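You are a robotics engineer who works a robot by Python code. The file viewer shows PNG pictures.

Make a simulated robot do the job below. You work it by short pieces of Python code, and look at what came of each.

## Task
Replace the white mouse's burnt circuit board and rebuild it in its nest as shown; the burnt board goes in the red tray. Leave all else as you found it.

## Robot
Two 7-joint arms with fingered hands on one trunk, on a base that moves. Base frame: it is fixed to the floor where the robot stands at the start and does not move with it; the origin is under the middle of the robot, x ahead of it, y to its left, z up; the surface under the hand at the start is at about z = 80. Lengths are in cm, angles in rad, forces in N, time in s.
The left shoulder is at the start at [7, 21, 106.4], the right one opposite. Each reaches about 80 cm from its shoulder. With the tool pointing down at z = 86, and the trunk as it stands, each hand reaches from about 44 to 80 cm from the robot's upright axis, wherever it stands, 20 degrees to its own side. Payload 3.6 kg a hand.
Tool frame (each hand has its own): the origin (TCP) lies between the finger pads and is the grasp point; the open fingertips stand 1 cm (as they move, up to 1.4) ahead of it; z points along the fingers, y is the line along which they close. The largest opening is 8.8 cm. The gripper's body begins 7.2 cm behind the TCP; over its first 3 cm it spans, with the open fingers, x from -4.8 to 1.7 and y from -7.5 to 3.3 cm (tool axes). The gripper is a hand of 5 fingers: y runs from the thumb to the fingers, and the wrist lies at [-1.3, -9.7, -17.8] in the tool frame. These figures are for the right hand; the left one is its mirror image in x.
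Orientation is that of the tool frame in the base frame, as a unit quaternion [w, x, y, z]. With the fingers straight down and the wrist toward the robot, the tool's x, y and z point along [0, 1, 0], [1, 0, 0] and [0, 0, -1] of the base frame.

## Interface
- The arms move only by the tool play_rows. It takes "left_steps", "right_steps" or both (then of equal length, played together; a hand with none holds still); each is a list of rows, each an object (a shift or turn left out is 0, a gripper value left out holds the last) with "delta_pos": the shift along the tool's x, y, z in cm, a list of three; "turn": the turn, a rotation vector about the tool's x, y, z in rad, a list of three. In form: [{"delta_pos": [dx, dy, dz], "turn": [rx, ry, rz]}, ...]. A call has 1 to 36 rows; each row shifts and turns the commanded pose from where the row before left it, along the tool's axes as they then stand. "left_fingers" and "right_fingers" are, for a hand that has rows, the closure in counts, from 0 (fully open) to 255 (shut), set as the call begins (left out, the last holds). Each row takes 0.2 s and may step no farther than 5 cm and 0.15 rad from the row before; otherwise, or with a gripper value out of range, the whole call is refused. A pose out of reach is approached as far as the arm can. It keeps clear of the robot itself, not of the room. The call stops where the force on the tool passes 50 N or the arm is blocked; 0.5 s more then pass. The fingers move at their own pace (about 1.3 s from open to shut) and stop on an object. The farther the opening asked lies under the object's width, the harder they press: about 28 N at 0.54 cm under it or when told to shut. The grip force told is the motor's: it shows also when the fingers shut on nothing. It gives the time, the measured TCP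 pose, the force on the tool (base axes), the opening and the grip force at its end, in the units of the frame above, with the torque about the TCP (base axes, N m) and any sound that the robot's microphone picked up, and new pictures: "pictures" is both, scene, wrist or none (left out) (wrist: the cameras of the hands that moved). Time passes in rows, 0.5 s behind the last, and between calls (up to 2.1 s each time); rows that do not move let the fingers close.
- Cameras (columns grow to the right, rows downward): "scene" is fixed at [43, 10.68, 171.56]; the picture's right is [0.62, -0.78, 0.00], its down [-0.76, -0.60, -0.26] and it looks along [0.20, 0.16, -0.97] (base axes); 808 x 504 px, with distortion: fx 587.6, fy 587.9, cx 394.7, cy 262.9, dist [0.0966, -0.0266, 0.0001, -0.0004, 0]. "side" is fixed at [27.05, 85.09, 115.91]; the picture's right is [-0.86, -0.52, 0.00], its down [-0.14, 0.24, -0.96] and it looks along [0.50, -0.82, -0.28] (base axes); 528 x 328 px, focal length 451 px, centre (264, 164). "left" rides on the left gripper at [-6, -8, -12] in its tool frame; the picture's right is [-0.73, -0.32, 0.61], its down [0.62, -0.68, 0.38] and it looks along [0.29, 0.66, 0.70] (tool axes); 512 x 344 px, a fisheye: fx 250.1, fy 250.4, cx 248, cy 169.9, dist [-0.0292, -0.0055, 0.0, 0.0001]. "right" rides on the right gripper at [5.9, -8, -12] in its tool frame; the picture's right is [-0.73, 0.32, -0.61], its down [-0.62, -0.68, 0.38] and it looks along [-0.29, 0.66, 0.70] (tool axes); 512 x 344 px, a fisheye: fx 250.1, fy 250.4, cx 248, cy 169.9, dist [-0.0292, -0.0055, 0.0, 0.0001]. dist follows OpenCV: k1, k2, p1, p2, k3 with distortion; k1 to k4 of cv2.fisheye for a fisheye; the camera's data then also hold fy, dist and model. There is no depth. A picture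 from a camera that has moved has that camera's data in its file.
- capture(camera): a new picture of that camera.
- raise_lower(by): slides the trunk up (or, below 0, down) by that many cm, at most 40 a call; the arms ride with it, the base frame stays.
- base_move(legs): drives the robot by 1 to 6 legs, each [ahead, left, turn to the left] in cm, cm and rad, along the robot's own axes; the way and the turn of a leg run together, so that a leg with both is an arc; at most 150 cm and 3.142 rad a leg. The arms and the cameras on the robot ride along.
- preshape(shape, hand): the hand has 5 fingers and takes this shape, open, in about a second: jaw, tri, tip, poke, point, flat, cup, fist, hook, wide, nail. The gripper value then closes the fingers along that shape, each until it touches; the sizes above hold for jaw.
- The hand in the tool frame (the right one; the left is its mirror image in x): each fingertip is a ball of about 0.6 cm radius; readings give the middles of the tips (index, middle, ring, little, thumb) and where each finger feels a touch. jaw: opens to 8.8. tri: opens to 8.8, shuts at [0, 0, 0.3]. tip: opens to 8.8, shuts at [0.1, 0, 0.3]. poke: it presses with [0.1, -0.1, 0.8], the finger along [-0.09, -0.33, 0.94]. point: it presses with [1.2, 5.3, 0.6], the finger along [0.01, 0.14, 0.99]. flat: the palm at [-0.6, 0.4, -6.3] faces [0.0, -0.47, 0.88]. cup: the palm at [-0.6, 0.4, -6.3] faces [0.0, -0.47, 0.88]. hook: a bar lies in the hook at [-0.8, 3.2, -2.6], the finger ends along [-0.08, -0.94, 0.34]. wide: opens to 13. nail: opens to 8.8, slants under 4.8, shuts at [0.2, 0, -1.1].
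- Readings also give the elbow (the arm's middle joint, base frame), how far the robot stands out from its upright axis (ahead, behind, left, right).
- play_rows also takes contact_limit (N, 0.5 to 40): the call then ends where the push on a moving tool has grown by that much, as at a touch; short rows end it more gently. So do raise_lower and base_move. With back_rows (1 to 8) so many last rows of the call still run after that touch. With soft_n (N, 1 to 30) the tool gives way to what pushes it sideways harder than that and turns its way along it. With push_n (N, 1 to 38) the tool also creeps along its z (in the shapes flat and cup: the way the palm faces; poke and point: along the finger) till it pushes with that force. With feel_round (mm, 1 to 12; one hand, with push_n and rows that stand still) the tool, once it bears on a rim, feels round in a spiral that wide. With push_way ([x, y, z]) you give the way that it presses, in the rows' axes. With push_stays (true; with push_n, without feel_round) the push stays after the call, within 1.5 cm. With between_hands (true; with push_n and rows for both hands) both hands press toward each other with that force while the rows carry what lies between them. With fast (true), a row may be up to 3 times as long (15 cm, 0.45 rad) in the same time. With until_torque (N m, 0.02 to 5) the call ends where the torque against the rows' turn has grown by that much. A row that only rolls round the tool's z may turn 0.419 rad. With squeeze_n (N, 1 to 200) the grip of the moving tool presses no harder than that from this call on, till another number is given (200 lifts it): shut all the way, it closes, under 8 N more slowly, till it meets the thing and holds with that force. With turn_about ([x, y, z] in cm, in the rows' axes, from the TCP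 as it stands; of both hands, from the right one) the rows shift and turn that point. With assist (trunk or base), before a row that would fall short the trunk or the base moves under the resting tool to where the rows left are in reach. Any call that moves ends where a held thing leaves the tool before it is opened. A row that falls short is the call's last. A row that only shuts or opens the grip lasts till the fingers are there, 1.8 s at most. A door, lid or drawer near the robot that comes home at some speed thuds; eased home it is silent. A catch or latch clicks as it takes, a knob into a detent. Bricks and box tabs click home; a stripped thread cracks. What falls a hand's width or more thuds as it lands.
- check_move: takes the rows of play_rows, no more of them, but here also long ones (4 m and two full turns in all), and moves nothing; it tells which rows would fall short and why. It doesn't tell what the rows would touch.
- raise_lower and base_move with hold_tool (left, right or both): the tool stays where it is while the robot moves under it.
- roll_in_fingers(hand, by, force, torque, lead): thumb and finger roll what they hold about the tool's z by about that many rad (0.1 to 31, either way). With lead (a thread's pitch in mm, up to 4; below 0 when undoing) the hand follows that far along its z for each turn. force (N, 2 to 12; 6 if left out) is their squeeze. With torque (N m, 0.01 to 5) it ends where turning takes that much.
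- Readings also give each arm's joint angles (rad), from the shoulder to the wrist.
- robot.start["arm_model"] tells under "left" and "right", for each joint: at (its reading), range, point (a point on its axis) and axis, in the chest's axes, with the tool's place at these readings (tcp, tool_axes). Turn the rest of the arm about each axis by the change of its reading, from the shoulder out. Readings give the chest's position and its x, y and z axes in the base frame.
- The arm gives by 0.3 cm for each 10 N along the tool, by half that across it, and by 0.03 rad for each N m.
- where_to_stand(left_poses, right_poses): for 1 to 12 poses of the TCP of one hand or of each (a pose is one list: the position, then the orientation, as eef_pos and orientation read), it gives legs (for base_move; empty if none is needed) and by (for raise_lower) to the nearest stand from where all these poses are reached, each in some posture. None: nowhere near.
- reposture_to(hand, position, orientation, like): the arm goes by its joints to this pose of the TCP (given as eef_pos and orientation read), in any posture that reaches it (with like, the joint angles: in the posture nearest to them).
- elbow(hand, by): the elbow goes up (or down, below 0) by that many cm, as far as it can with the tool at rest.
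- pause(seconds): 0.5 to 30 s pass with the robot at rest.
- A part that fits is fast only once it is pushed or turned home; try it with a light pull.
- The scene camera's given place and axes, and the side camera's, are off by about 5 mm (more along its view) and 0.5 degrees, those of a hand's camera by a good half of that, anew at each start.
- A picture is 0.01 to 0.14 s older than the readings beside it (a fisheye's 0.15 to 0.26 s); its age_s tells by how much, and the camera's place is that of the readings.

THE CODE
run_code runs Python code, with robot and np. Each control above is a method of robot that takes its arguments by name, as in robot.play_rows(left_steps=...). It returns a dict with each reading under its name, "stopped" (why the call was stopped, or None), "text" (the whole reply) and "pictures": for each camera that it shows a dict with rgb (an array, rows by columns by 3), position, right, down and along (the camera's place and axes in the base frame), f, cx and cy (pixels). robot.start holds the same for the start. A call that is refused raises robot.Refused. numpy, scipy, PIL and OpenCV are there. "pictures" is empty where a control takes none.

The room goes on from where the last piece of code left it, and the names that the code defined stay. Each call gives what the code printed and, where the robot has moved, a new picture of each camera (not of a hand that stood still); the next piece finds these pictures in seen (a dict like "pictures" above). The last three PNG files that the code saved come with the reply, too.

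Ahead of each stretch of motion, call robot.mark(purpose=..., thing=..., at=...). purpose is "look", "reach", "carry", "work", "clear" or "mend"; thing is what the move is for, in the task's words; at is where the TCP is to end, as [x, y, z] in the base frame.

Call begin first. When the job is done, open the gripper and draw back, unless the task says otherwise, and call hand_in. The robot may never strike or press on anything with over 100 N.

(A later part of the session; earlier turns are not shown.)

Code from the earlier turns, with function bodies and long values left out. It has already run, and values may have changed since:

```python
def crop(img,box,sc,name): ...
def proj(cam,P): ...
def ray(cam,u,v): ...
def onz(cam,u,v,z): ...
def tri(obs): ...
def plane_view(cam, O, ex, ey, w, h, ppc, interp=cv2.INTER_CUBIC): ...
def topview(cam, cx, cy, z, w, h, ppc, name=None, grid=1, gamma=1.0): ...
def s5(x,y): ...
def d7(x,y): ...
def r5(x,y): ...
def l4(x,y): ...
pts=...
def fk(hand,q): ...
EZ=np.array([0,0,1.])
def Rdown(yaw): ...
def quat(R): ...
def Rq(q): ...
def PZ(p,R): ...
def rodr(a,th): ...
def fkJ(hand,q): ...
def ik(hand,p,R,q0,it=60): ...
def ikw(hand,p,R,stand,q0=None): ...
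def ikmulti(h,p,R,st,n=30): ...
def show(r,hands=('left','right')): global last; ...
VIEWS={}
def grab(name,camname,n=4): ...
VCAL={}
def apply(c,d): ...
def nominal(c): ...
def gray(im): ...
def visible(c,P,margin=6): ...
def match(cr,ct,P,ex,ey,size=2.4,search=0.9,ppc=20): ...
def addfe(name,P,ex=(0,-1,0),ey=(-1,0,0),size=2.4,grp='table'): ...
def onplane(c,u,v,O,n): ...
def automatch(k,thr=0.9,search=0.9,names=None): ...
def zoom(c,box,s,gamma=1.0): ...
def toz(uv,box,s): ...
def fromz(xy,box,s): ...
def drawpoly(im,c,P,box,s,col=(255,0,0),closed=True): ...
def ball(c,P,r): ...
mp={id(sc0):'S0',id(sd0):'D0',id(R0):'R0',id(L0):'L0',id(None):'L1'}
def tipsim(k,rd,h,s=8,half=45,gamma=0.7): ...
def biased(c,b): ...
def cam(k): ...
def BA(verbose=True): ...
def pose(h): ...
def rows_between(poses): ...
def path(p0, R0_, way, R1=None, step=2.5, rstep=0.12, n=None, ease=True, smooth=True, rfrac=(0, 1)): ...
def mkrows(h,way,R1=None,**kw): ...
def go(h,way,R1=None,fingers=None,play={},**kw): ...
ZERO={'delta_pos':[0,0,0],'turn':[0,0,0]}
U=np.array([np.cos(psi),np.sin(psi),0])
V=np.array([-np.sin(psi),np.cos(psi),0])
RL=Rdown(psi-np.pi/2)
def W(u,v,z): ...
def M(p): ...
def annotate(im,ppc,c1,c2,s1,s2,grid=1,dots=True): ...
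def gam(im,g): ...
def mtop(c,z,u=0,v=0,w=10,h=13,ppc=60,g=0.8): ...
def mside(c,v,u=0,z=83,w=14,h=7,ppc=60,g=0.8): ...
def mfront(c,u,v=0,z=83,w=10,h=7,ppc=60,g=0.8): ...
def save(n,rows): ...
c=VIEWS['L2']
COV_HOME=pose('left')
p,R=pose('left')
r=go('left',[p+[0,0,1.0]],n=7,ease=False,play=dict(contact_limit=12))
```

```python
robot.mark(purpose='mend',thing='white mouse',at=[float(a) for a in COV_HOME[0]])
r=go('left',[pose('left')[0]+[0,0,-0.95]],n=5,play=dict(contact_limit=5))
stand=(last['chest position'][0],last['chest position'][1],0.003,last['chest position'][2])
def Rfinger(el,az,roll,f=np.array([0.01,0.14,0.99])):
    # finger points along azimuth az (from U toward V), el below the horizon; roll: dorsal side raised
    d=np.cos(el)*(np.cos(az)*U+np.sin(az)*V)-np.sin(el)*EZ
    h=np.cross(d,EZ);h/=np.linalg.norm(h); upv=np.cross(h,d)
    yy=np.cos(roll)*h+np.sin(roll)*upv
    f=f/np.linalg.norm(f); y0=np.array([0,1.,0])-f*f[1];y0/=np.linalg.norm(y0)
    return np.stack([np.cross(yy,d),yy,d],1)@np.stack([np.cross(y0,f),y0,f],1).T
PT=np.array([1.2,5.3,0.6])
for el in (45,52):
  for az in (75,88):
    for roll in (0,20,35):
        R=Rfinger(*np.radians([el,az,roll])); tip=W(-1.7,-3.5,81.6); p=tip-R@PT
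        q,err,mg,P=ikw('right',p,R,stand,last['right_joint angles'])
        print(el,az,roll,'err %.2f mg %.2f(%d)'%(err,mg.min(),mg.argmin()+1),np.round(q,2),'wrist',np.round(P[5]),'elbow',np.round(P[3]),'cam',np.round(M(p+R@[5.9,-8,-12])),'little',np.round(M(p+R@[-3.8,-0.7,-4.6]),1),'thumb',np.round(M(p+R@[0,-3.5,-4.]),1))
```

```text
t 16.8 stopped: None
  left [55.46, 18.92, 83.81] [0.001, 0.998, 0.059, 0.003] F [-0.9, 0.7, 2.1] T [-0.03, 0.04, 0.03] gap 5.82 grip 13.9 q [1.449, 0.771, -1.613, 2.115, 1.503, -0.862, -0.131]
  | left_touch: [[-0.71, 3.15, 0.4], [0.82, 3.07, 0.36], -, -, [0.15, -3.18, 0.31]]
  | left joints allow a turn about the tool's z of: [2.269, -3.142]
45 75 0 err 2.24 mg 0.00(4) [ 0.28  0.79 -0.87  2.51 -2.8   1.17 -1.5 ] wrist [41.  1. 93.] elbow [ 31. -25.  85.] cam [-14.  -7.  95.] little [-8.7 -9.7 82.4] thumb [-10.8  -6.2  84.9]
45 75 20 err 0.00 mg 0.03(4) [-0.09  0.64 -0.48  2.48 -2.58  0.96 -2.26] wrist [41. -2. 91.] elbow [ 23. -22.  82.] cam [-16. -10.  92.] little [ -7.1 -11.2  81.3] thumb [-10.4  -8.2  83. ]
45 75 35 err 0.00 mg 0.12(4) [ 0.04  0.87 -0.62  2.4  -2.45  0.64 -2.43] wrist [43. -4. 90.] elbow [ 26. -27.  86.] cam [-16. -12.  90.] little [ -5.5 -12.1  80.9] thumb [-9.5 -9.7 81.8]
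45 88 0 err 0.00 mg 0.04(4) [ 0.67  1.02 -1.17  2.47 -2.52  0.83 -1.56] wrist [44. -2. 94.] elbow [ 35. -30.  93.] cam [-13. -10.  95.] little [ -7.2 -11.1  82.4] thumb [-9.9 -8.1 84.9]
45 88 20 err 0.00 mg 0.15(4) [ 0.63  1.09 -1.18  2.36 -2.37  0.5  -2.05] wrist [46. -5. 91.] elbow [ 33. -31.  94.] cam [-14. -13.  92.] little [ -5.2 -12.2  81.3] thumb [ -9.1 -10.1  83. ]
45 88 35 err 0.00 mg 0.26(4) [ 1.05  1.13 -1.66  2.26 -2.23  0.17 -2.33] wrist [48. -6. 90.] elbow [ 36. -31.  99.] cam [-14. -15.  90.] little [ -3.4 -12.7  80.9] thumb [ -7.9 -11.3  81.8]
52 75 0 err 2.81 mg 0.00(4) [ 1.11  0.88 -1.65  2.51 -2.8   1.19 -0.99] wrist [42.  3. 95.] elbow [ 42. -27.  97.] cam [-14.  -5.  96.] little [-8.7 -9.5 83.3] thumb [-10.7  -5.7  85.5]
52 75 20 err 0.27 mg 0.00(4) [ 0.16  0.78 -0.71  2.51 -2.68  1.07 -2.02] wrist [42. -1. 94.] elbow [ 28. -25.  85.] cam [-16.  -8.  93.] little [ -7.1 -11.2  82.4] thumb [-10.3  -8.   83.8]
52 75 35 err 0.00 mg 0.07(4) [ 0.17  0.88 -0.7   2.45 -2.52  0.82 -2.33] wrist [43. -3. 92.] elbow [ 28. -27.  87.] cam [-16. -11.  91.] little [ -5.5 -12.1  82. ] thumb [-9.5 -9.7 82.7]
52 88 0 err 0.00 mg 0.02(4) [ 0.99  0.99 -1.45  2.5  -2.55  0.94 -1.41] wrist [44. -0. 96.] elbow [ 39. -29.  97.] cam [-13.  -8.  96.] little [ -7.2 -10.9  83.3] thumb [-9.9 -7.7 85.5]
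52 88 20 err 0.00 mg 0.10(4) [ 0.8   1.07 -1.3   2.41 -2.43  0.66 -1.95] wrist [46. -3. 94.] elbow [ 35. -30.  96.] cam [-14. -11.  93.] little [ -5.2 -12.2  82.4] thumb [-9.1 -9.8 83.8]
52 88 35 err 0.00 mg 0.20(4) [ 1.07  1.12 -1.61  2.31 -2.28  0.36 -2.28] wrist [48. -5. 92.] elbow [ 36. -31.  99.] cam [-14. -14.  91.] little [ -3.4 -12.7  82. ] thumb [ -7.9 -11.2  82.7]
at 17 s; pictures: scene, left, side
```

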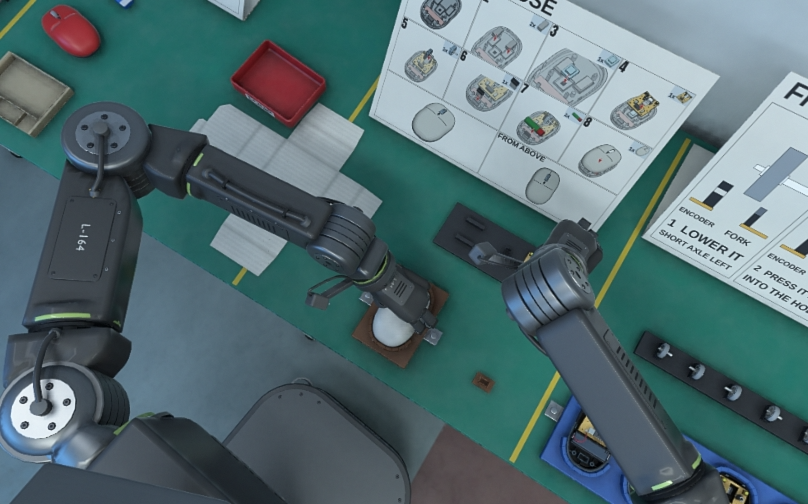

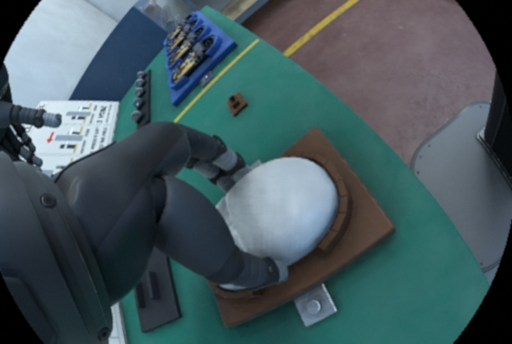

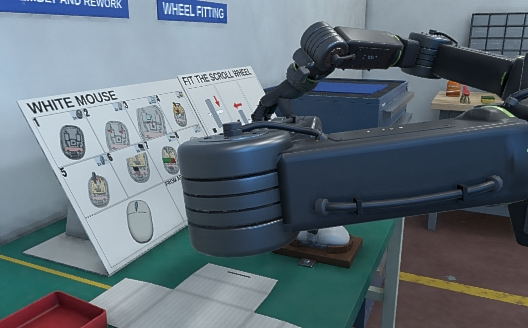

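```python
RH=Rfinger(*np.radians([52,90,35]))
tipH=W(-1.65,-5.6,84.2)
pH=tipH-RH@PT
robot.mark(purpose='reach',thing="white mouse's base (hold it down)",at=[float(a) for a in W(-1.65,-3.5,81.7)-RH@PT])
r=robot.preshape(shape='point',hand='right'); show(r,('right',)); print(r['right_fingertips'])
p0,R0_=pose('right'); print(pH)
ps=path(p0,R0_,[[62,3,94],pH+[0,-3,4],pH],RH,step=3.0,rstep=0.12)
for p,R in ps: print(np.round(M(p),1),'tip',np.round(M(p+R@PT),1),'cam',np.round(M(p+R@[5.9,-8,-12]),1))
rows=rows_between(ps)
print(robot.check_move(right_steps=rows)['text'])
```

```text
t 18.4 stopped: None
  right [71.33, 7.17, 96.39] [0.0, 0.709, 0.706, -0.001] F [0.3, 0.5, 0.8] T [-0.03, 0.02, -0.02] gap 0.02 grip 0.1 q [1.763, 0.611, -1.578, 1.82, -2.002, 1.408, -1.895]
  | left_touch: [[-0.74, 3.07, 0.41], [0.81, 3.09, 0.34], -, -, [0.01, -3.2, 0.26]]
[[1.28, 5.55, -0.09], [-0.72, -0.52, -4.49], [-2.12, -0.92, -5.0], [-3.1, -0.87, -5.21], [1.5, 2.86, -2.28]]
[52.0349088   8.73297639 82.83736381]
[ 13.8 -13.4  96.4] tip [ 19.2 -12.9  95.8] cam [  6.6  -6.5 108.4]
[ 12.6 -13.8  96.1] tip [ 18.  -13.   95.5] cam [  5.1  -7.5 108.2]
[ 11.  -14.3  95.7] tip [ 16.3 -13.2  95.2] cam [  3.1  -8.8 108. ]
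[  8.9 -14.9  95.2] tip [ 14.2 -13.5  94.8] cam [  0.7 -10.5 107.6]
[  6.5 -15.4  94.4] tip [ 11.7 -13.6  94.2] cam [ -2.1 -12.3 107. ]
[  4.  -15.5  93.4] tip [  9.  -13.4  93.3] cam [ -5. -14. 106.]
[  1.4 -15.2  91.9] tip [  6.3 -12.6  92.1] cam [ -7.8 -15.1 104.5]
[ -0.9 -14.4  90.3] tip [  3.7 -11.5  90.7] cam [-10.2 -15.9 102.7]
[ -2.9 -13.5  88.7] tip [  1.4 -10.2  89.3] cam [-12.2 -16.5 100.8]
[ -4.5 -12.5  87. ] tip [-0.4 -9.  87.8] cam [-13.7 -16.8  98.8]
[ -5.3 -11.3  85.3] tip [-1.4 -7.6 86.3] cam [-14.2 -16.7  96.8]
[ -5.3 -10.3  83.9] tip [-1.6 -6.4 85.1] cam [-14.  -16.6  95.1]
[-5.2 -9.5 82.8] tip [-1.7 -5.6 84.2] cam [-13.8 -16.4  93.9]
every row is in reach
right fingertips at the last pose, as now bent (base frame): [[55.2, 12.9, 84.9], [52.8, 5.6, 86.1], [53.5, 4.4, 85.8], [54.2, 3.7, 85.5], [53.4, 10.2, 86.2]]
at 18 s; pictures: scene, right, side
```

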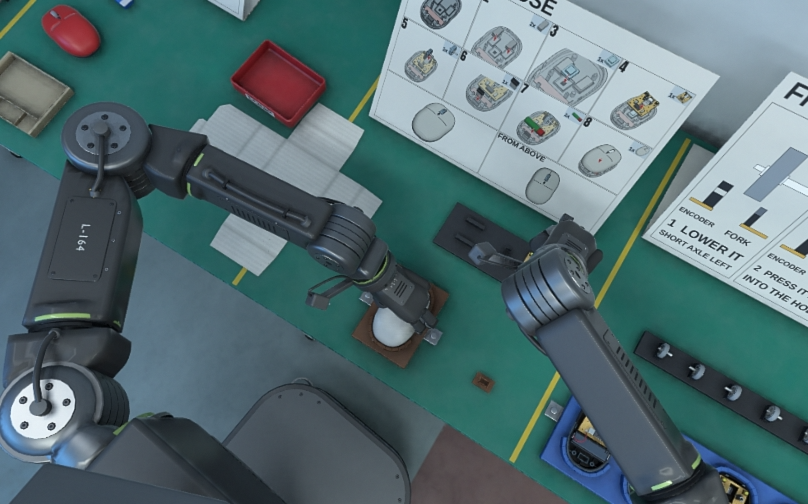

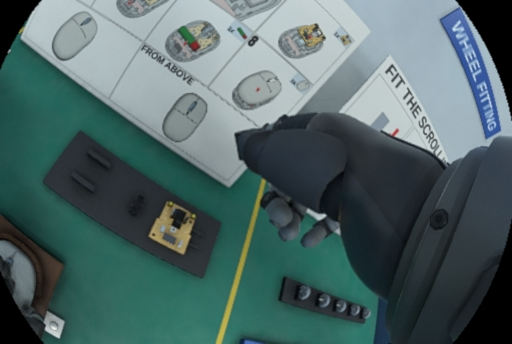

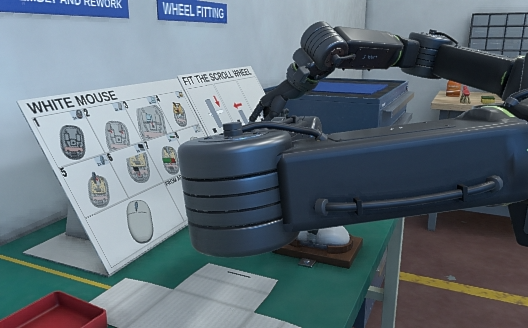

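```python
r=robot.play_rows(right_steps=rows); show(r); print(r['right_fingertips'])
grab('R5','right');grab('L5','left');grab('S5','scene')
print(automatch('R5',0.88),automatch('L5',0.88))
save('a.png',[zoom(VIEWS['R5'],(60,20,360,260),4,0.7)])
save('b.png',[zoom(VIEWS['L5'],(120,20,400,260),4,0.7)])
save('c.png',[zoom(VIEWS['S5'],(340,250,540,430),6,0.7)])
```

```text
t 21.5 stopped: None
  left [55.49, 18.88, 83.81] [0.001, 0.998, 0.059, 0.003] F [1.2, 1.4, 2.7] T [-0.02, 0.0, -0.06] gap 5.78 grip 14.4 q [1.445, 0.77, -1.616, 2.108, 1.501, -0.859, -0.138]
  right [51.88, 8.76, 82.62] [-0.19, 0.374, 0.881, 0.216] F [-0.2, 0.0, 0.0] T [0.01, 0.01, -0.02] gap 8.06 grip 0.1 q [1.414, 1.178, -1.89, 2.321, -1.962, 0.258, -2.503]
  | left_touch: [[-0.82, 3.07, 0.35], [0.76, 3.05, 0.32], -, -, [-0.04, -3.18, 0.33]]
  | right joints allow a turn about the tool's z of: [0.0, 0.0]
[[1.11, 5.34, -0.04], [-0.77, -0.61, -4.73], [-2.1, -0.75, -5.31], [-3.04, -0.72, -5.56], [1.5, 2.59, -2.35]]
18 5
at 22 s; pictures: scene, right, side, a.png, b.png, c.png
```

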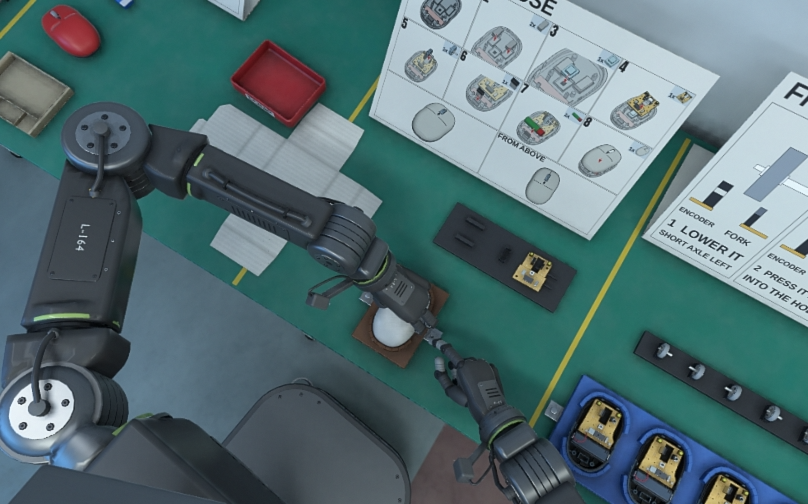

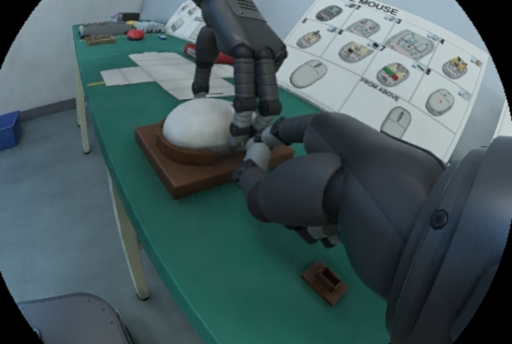

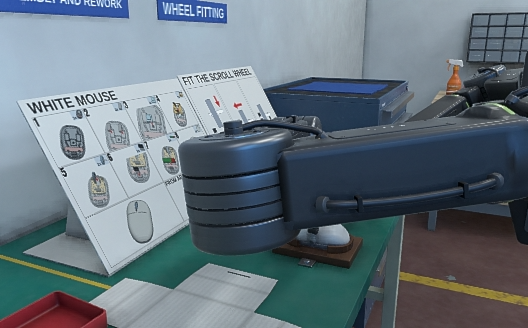

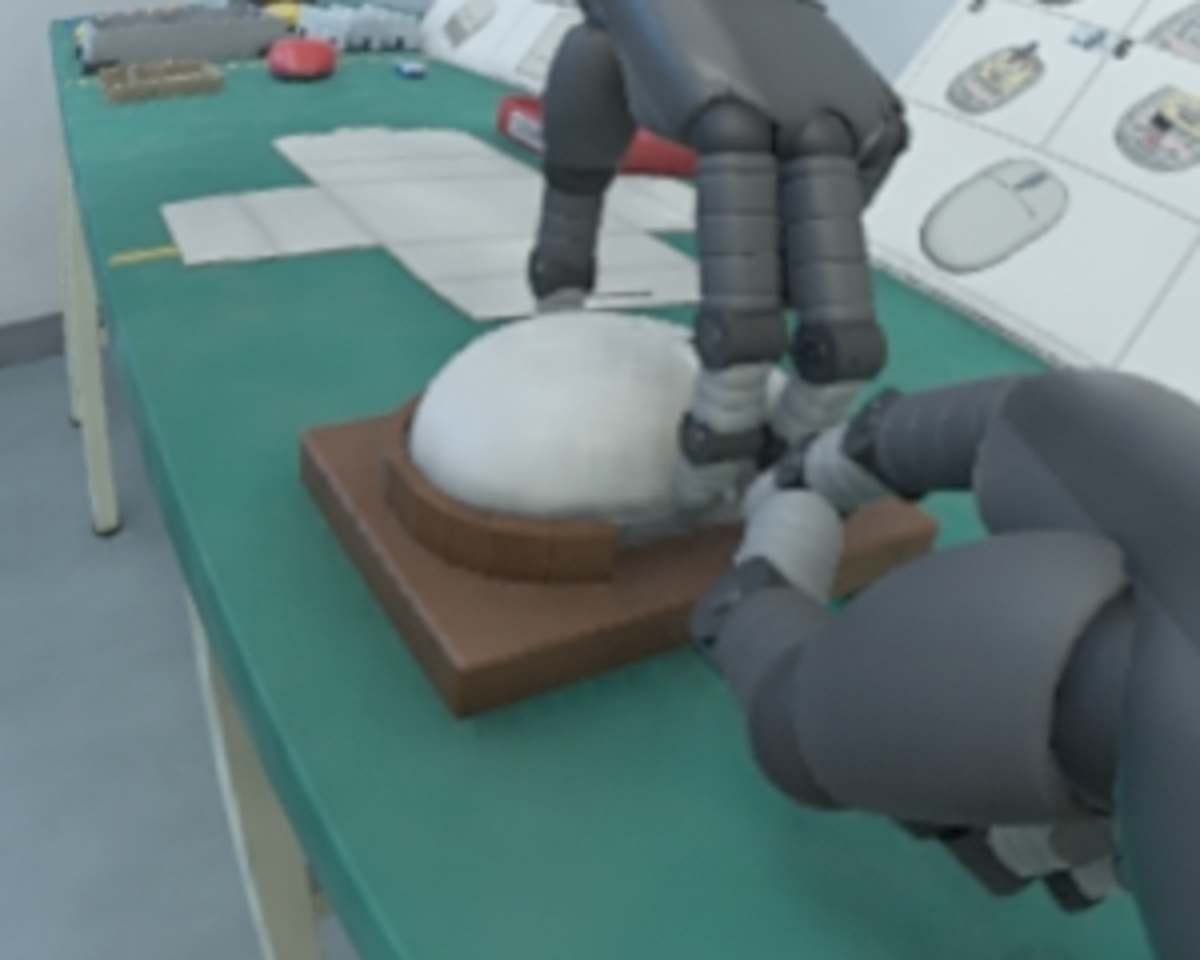

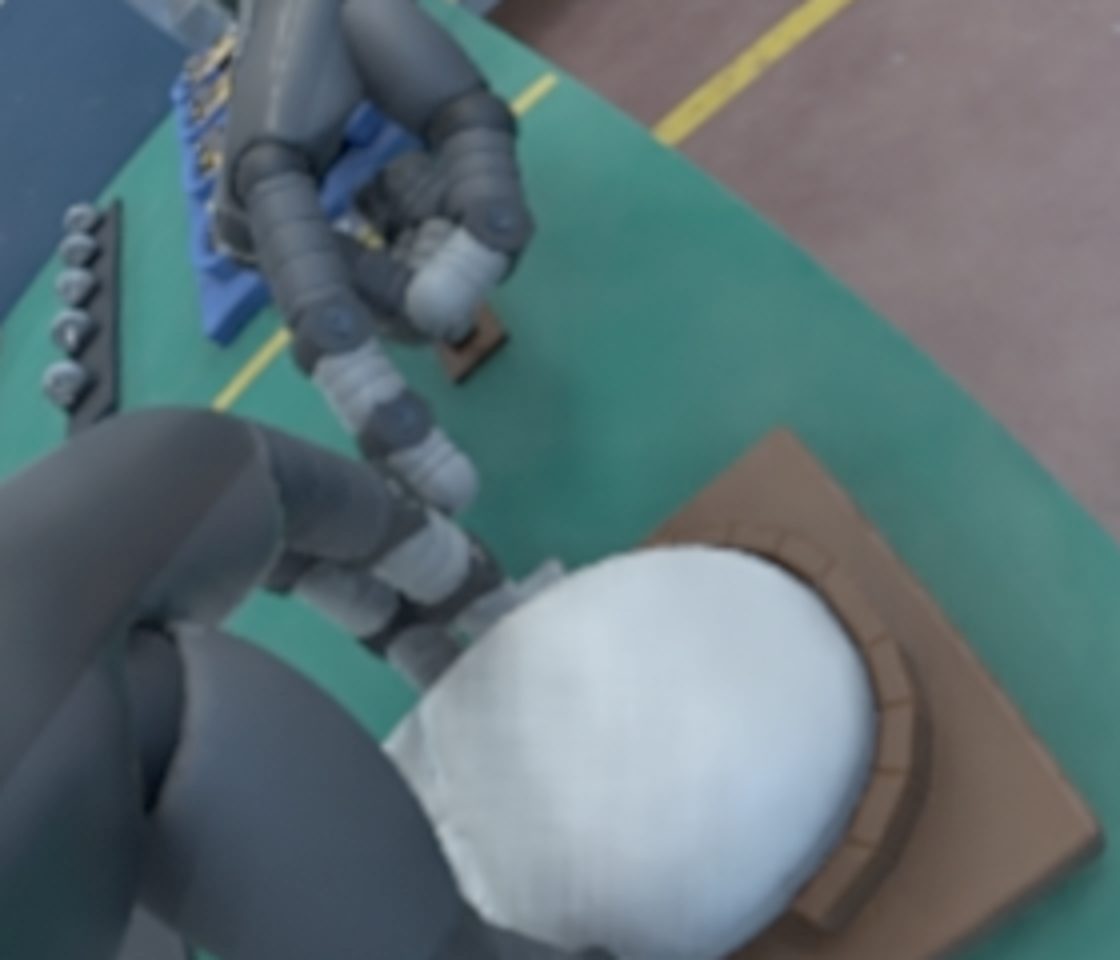

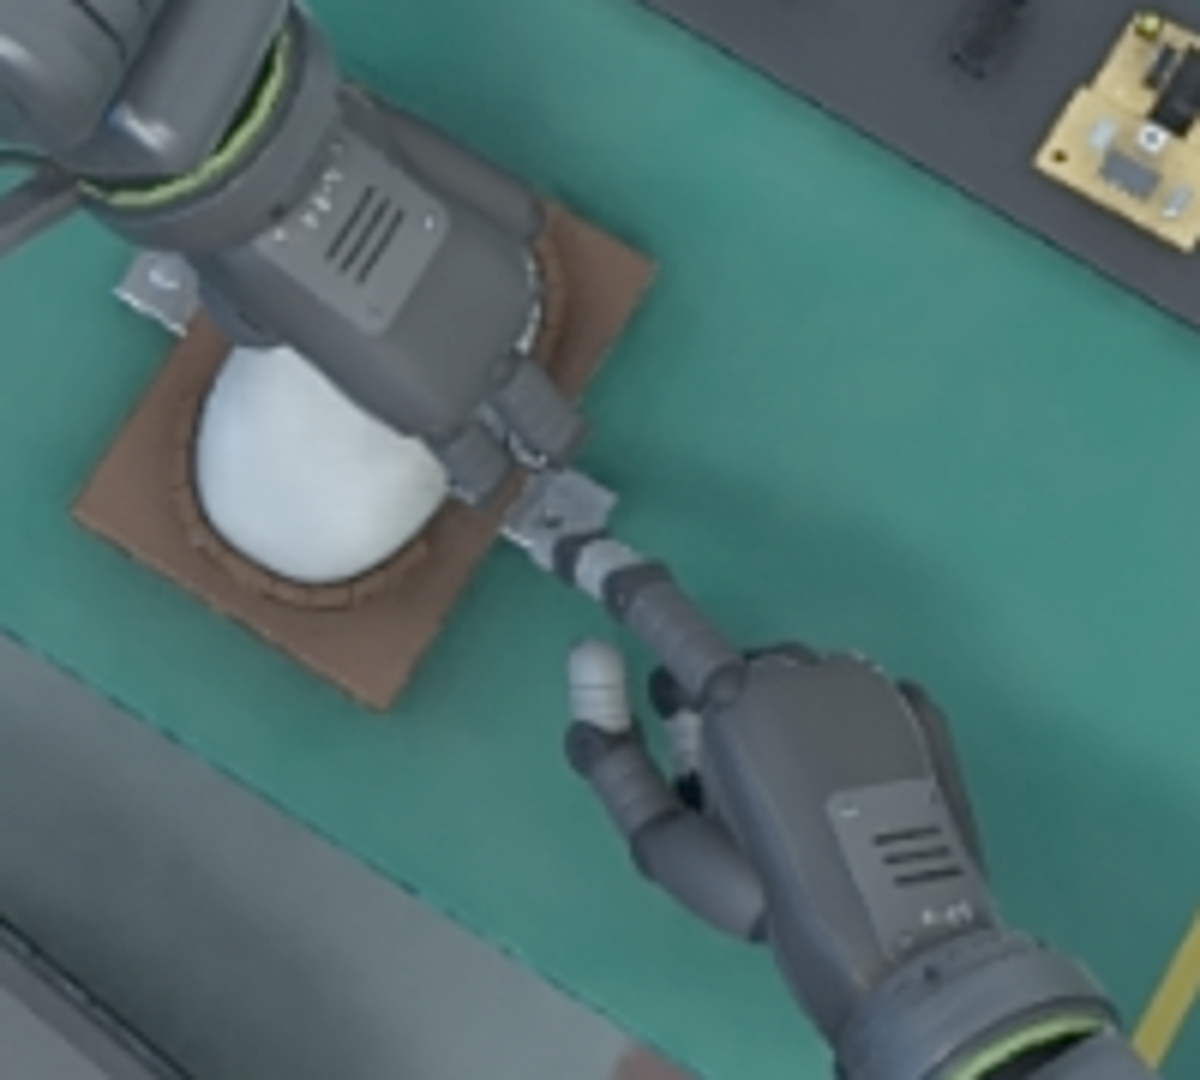

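```python
BA()
bL=(120,20,400,260);bS=(340,250,540,430);bR=(60,20,360,260)
p,R=pose('right'); tipT=np.array([1.2,5.4,-0.06])
print('tip by readings',np.round(M(p+R@tipT),2),'with bias',np.round(M(cam('R5')['tcp']+cam('R5')['Rt']@tipT),2))
T=cam('R5')['tcp']+cam('R5')['Rt']@tipT
o=[]
for k,b in (('L5',(200,100,280,180)),('S5',(400,310,480,390)),('R5',(210,100,290,180))):
    c=cam(k);im=zoom(c,b,6,0.7);drawpoly(im,c,ball(c,T,0.6),b,6);o.append(im)
save('a.png',[o,mside(cam('R5'),-3.25,u=-1,z=83,w=10,h=6,ppc=130,g=0.6)])
```

```text
scene [ 0.03  0.2  -0.14] [-0.0023  0.0067 -0.0017]
side [-0.15  0.04 -0.71] [-0.0003  0.0033 -0.002 ]
left [-0.04 -0.07  0.29] [0.0028 0.0057 0.0007]
right [0.24 0.18 0.5 ] [-0.0047 -0.0043  0.0013]
bias R [ 0.136 -0.218 -0.011  0.     0.002  0.001]
S0 42 med 0.06 max 1.53 
D0 29 med 0.06 max 1.06 
R0 7 med 0.15 max 0.27 [0.008 0.061 0.011 0.001 0.    0.001]
L0 24 med 0.11 max 0.26 [-0.026 -0.005  0.029  0.004  0.001  0.001]
L1 9 med 0.14 max 0.19 [-0.07  -0.008  0.011 -0.     0.001 -0.   ]
R1 15 med 0.06 max 0.25 [-0.011 -0.044  0.017 -0.    -0.    -0.   ]
L2 5 med 0.12 max 0.19 [ 0.05   0.053  0.015  0.    -0.001  0.001]
R5 18 med 0.04 max 0.22 [ 0.007 -0.023 -0.028 -0.     0.    -0.   ]
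L5 5 med 0.08 max 4.06 [ 0.021 -0.039 -0.029 -0.     0.001 -0.001]
left 4 med 0.51 max 0.59 
right 4 med 0.76 max 1.65 
tip by readings [-1.64 -5.86 84.56] with bias [-1.53 -6.12 84.51]
at 22 s; pictures: a.png
```

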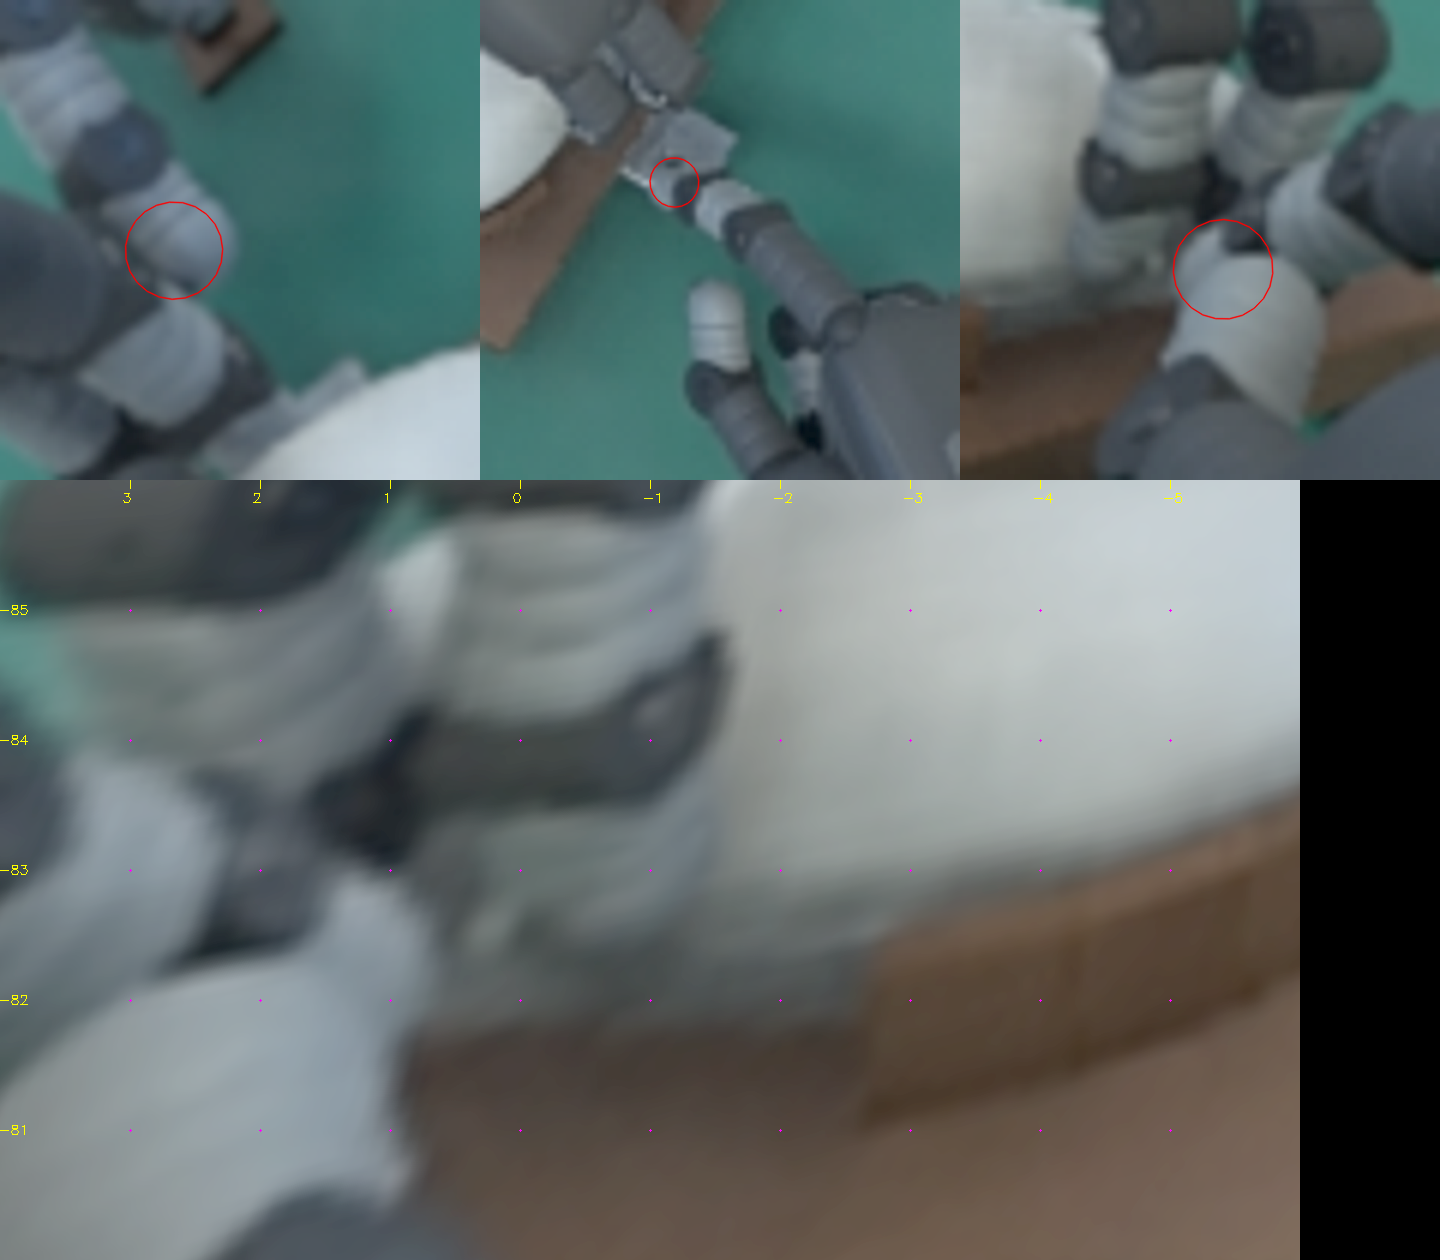

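```python
pl,Rl=pose('left'); pr,Rr=pose('right')
tgtL=W(0.5,0.1,83.62)
dR=W(-1.72,-4.25,82.0)-T-0.05*U
pL=[(pl,Rl)]*2+path(pl,Rl,[tgtL],Rl,n=4)+[(tgtL,Rl)]*3
pR=[(pr,Rr)]*2+path(pr,Rr,[pr+dR*[0.6,0.35,0.75],pr+dR],Rr,n=7)
r=robot.play_rows(left_steps=rows_between(pL),right_steps=rows_between(pR),left_fingers=50,contact_limit=5); show(r); print(r['left_fingertips'],r['right_fingertips'])
grab('R6','right');grab('L6','left')
c=cam('R6');T=c['tcp']+c['Rt']@tipT;print(M(T),M(pose('left')[0]))
save('a.png',[zoom(VIEWS['R6'],(130,70,330,250),6,0.7)])
save('b.png',[zoom(VIEWS['L6'],(170,60,400,300),4,0.7)])
```

```text
t 26.4 stopped: None
  left [56.68, 19.02, 83.47] [0.001, 0.998, 0.059, 0.003] F [0.7, -0.2, -0.1] T [-0.03, 0.03, -0.02] gap 7.09 grip 0.0 q [1.436, 0.763, -1.611, 2.066, 1.524, -0.859, -0.182]
  right [51.44, 10.48, 80.27] [-0.189, 0.374, 0.882, 0.216] F [-0.1, 0.3, 0.2] T [0.01, 0.01, -0.01] gap 8.06 grip 0.1 q [1.22, 1.11, -1.761, 2.299, -2.22, 0.295, -2.314]
  | left joints allow a turn about the tool's z of: [2.443, -3.316]
  | right joints allow a turn about the tool's z of: [6.283, 0.0]
[[-0.68, 4.14, 0.45], [0.68, 4.13, 0.3], [2.15, -0.59, -4.74], [3.16, -0.73, -5.22], [-0.03, -4.2, 0.29]] [[1.11, 5.34, -0.04], [-0.77, -0.61, -4.73], [-2.1, -0.75, -5.31], [-3.04, -0.72, -5.56], [1.5, 2.59, -2.35]]
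[-1.76973291 -4.32812352 82.19274002] [ 0.64941188  0.12314304 83.47      ]
at 26 s; pictures: scene, right, left, side, a.png, b.png
```

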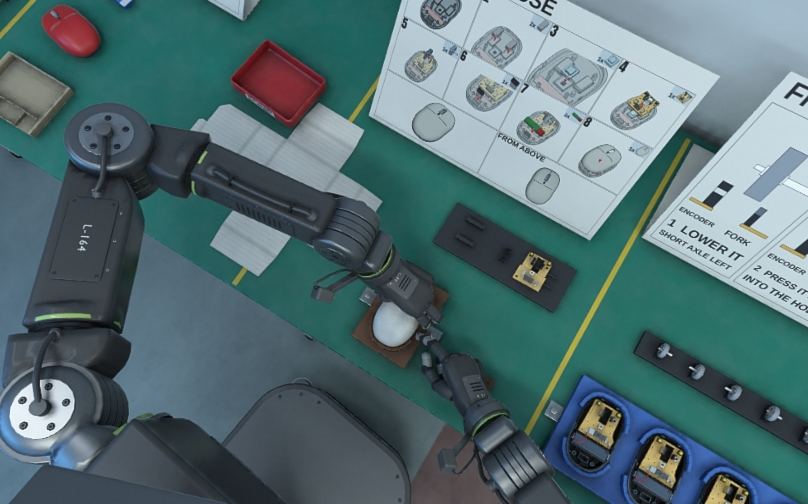

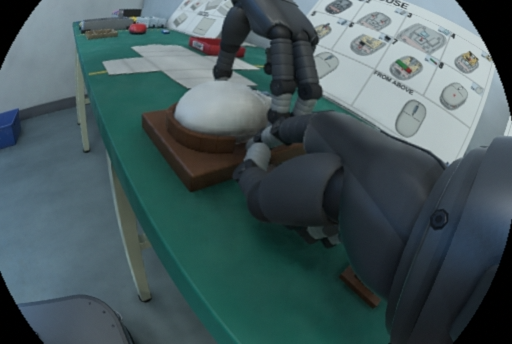

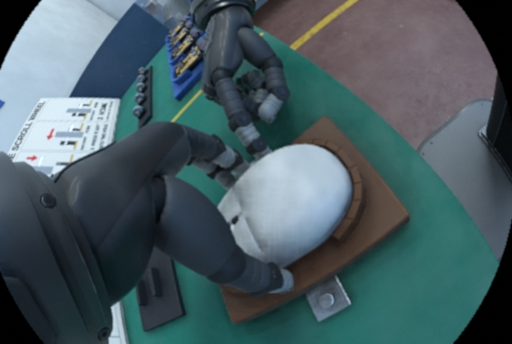

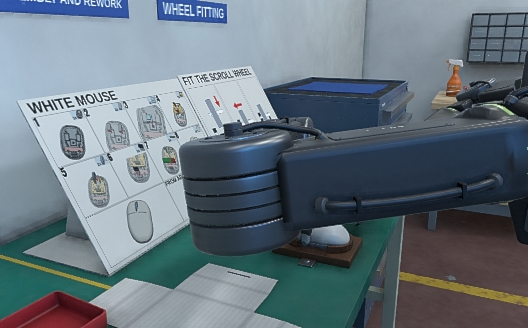

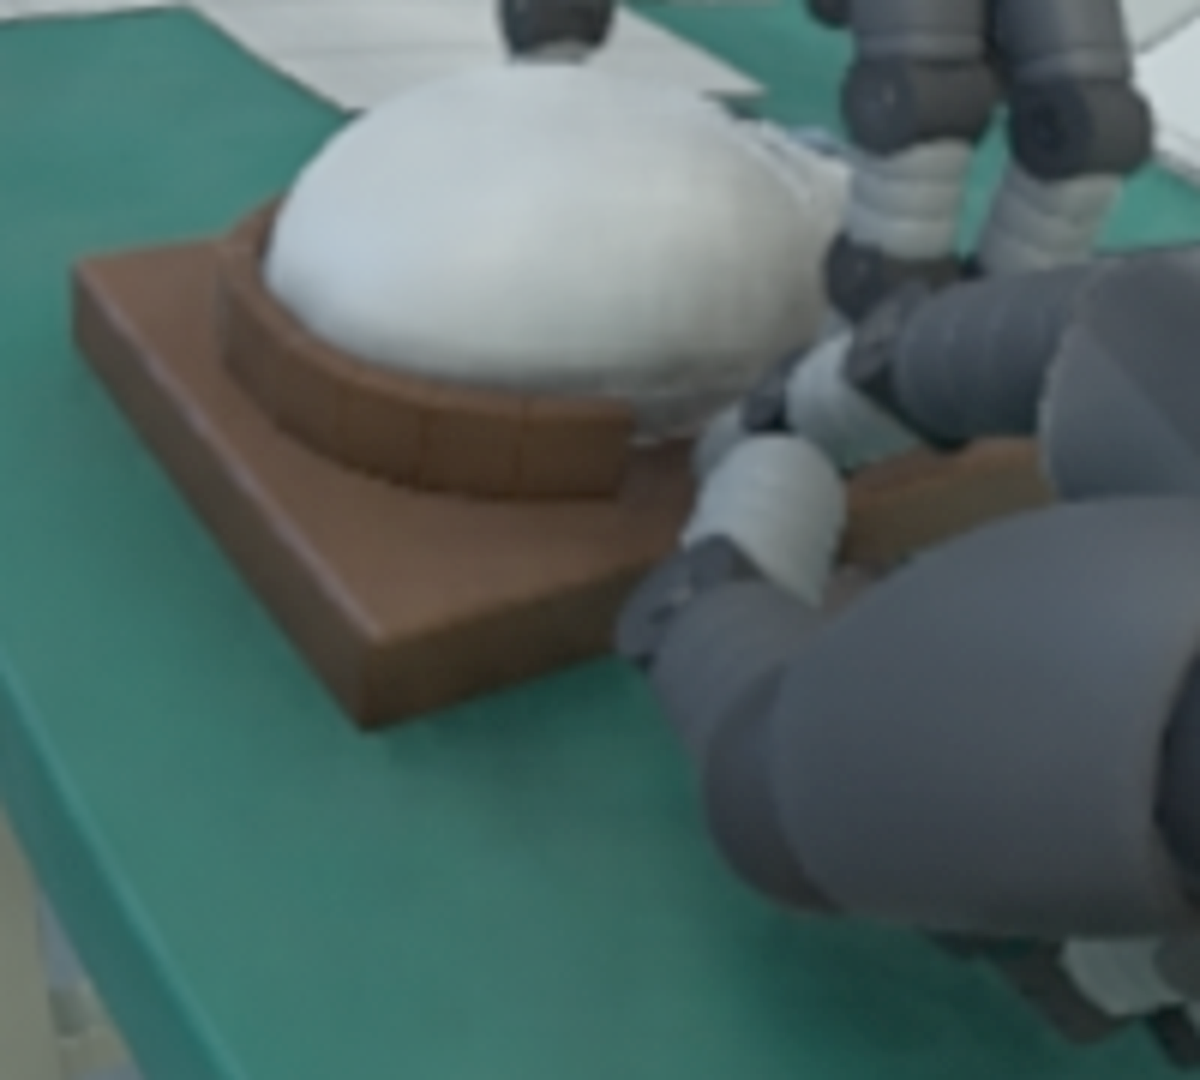

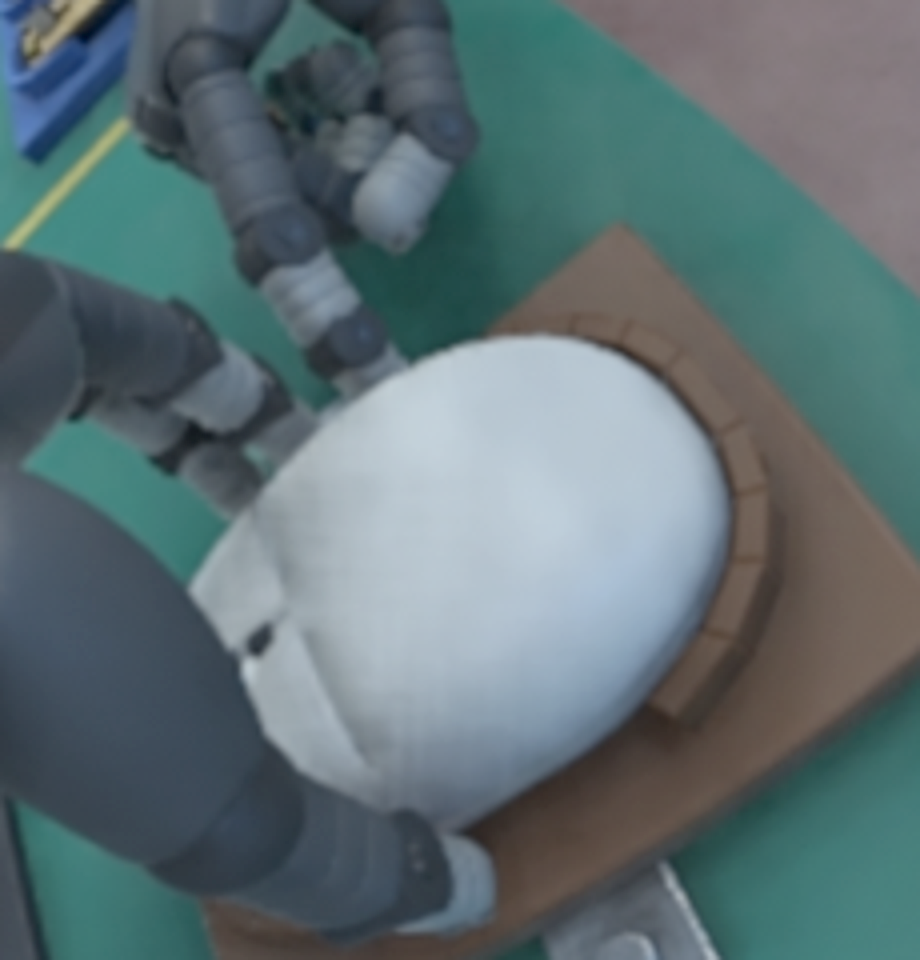

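```python
print(automatch('R6',0.88),automatch('L6',0.88)); BA(False)
c=cam('R6');T=c['tcp']+c['Rt']@tipT;print(M(T),VCAL['R6'].round(3),VCAL['L6'].round(3))
im=mside(c,-3.2,u=-1.5,z=82.5,w=8,h=4,ppc=160,g=1).astype(float); im=np.clip((im-40)*2.0,0,255).astype(np.uint8)
im2=mside(cam('D0'),3.25,u=0,z=82.5,w=8,h=4,ppc=160,g=1).astype(float); im2=np.clip((im2-20)*1.5,0,255).astype(np.uint8)
save('a.png',[im,im2])
```

```text
23 3
[-1.64116453 -4.22254353 82.17132146] [ 0.062  0.047 -0.031 -0.     0.001 -0.   ] [-0.051 -0.042 -0.029 -0.     0.    -0.001]
at 26 s; pictures: a.png
```

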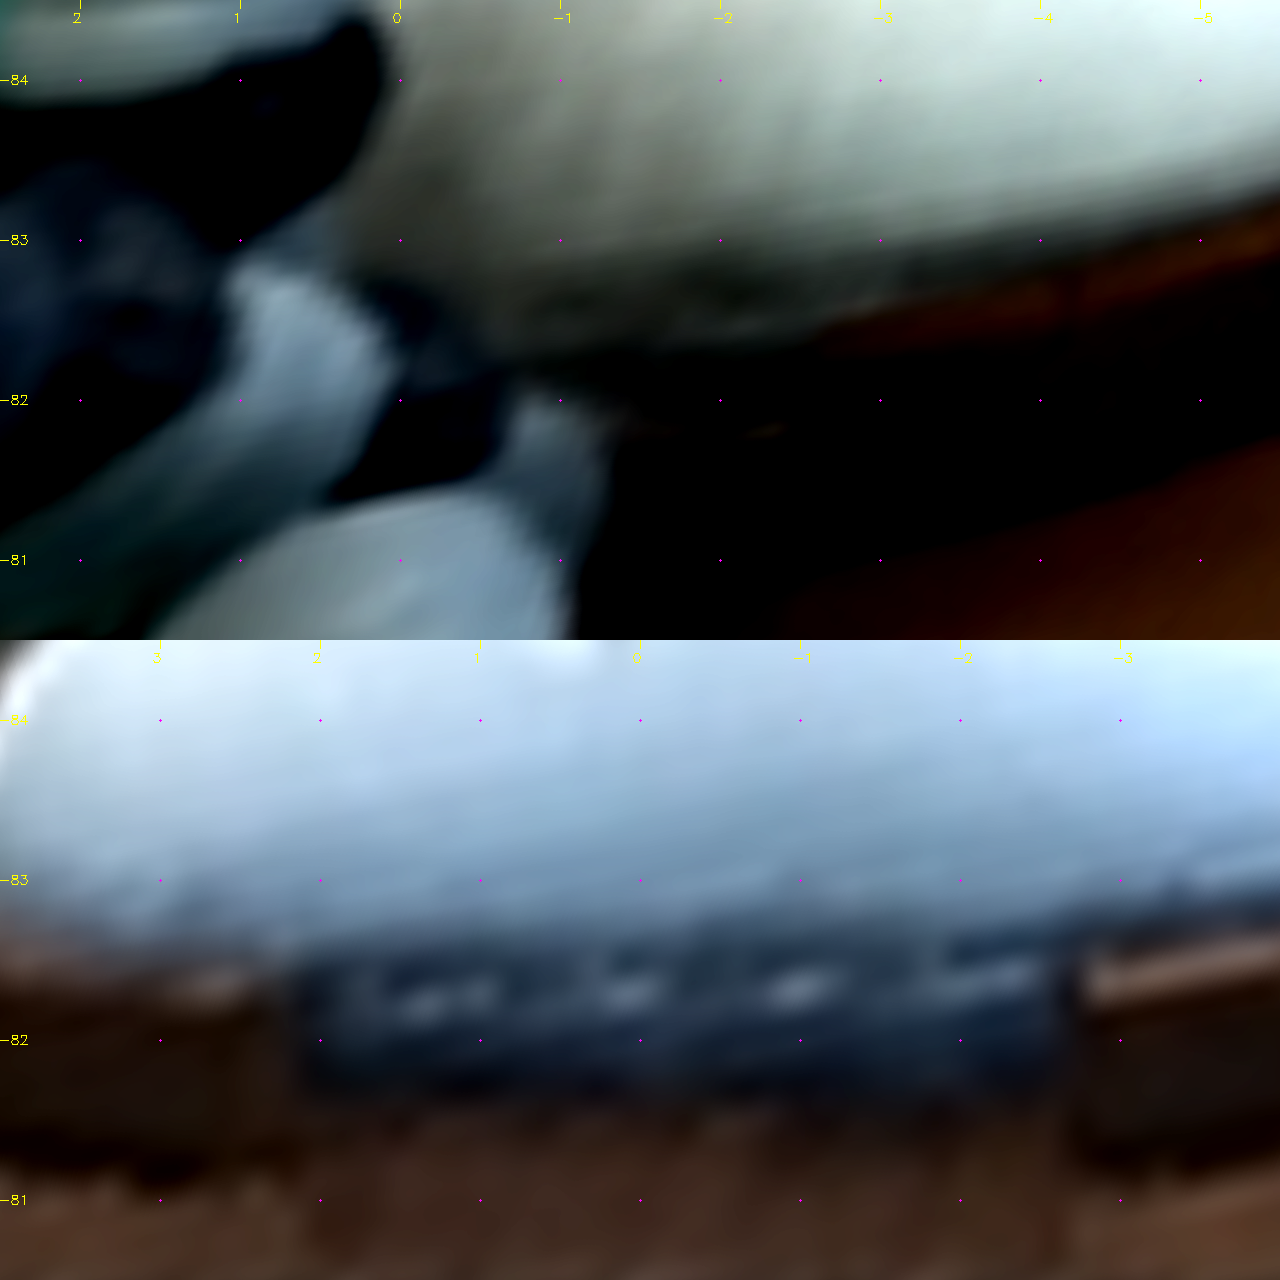

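```python
pr,Rr=pose('right')
robot.mark(purpose='work',thing="white mouse's base (hold it down)",at=[float(a) for a in pr+0.8*V-0.4*EZ])
r=go('right',[pr+0.35*V-0.38*EZ],n=2,play=dict(contact_limit=4))
pr,Rr=pose('right')
r=robot.play_rows(right_steps=[ZERO]*8,push_n=16,push_way=[float(a) for a in Rr.T@V],push_stays=True); show(r); print(r['right_fingertips'])
grab('R7','right');grab('L7','left')
c=cam('R7');print('tip',M(c['tcp']+c['Rt']@np.array(r['right_fingertips'][0])))
save('a.png',[zoom(VIEWS['R7'],(130,70,330,250),6,0.7)])
save('b.png',[zoom(VIEWS['L7'],(170,60,400,300),4,0.7)])
```

```text
t 27.4 stopped: None
  right [51.47, 10.92, 79.96] [-0.19, 0.374, 0.881, 0.218] F [0.3, -2.3, 2.4] T [0.14, -0.12, -0.04] gap 0.0 grip 0.0 q [1.189, 1.101, -1.742, 2.293, -2.255, 0.298, -2.292]
  | right_touch: [[0.97, 5.23, 0.35], -, -, -, -]
  | right joints allow a turn about the tool's z of: [6.283, -1.396]
t 29.3 stopped: None
  left [56.68, 18.97, 83.46] [0.0, 0.998, 0.059, 0.003] F [0.3, -0.4, 0.0] T [0.01, 0.01, -0.03] gap 7.09 grip 0.0 q [1.436, 0.763, -1.611, 2.066, 1.524, -0.859, -0.182]
  right [51.32, 12.02, 79.98] [-0.189, 0.375, 0.88, 0.219] F [-0.1, -3.7, 2.3] T [0.19, -0.06, -0.16] gap 0.0 grip 0.0 q [1.133, 1.066, -1.681, 2.3, -2.33, 0.344, -2.222]
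  | left_mean force: [0.02, -0.09, 0.1]
  | right_mean force: [0.33, -3.78, 3.25]
  | right_touch: [[0.98, 5.16, 0.06], -, -, -, -]
  | right joints allow a turn about the tool's z of: [6.283, -0.175]
[[1.21, 5.32, 0.01], [-0.77, -0.61, -4.73], [-2.1, -0.75, -5.31], [-3.04, -0.72, -5.56], [1.5, 2.59, -2.35]]
tip [-1.71192228 -2.74300404 81.87226032]
at 29 s; pictures: scene, right, side, a.png, b.png
```

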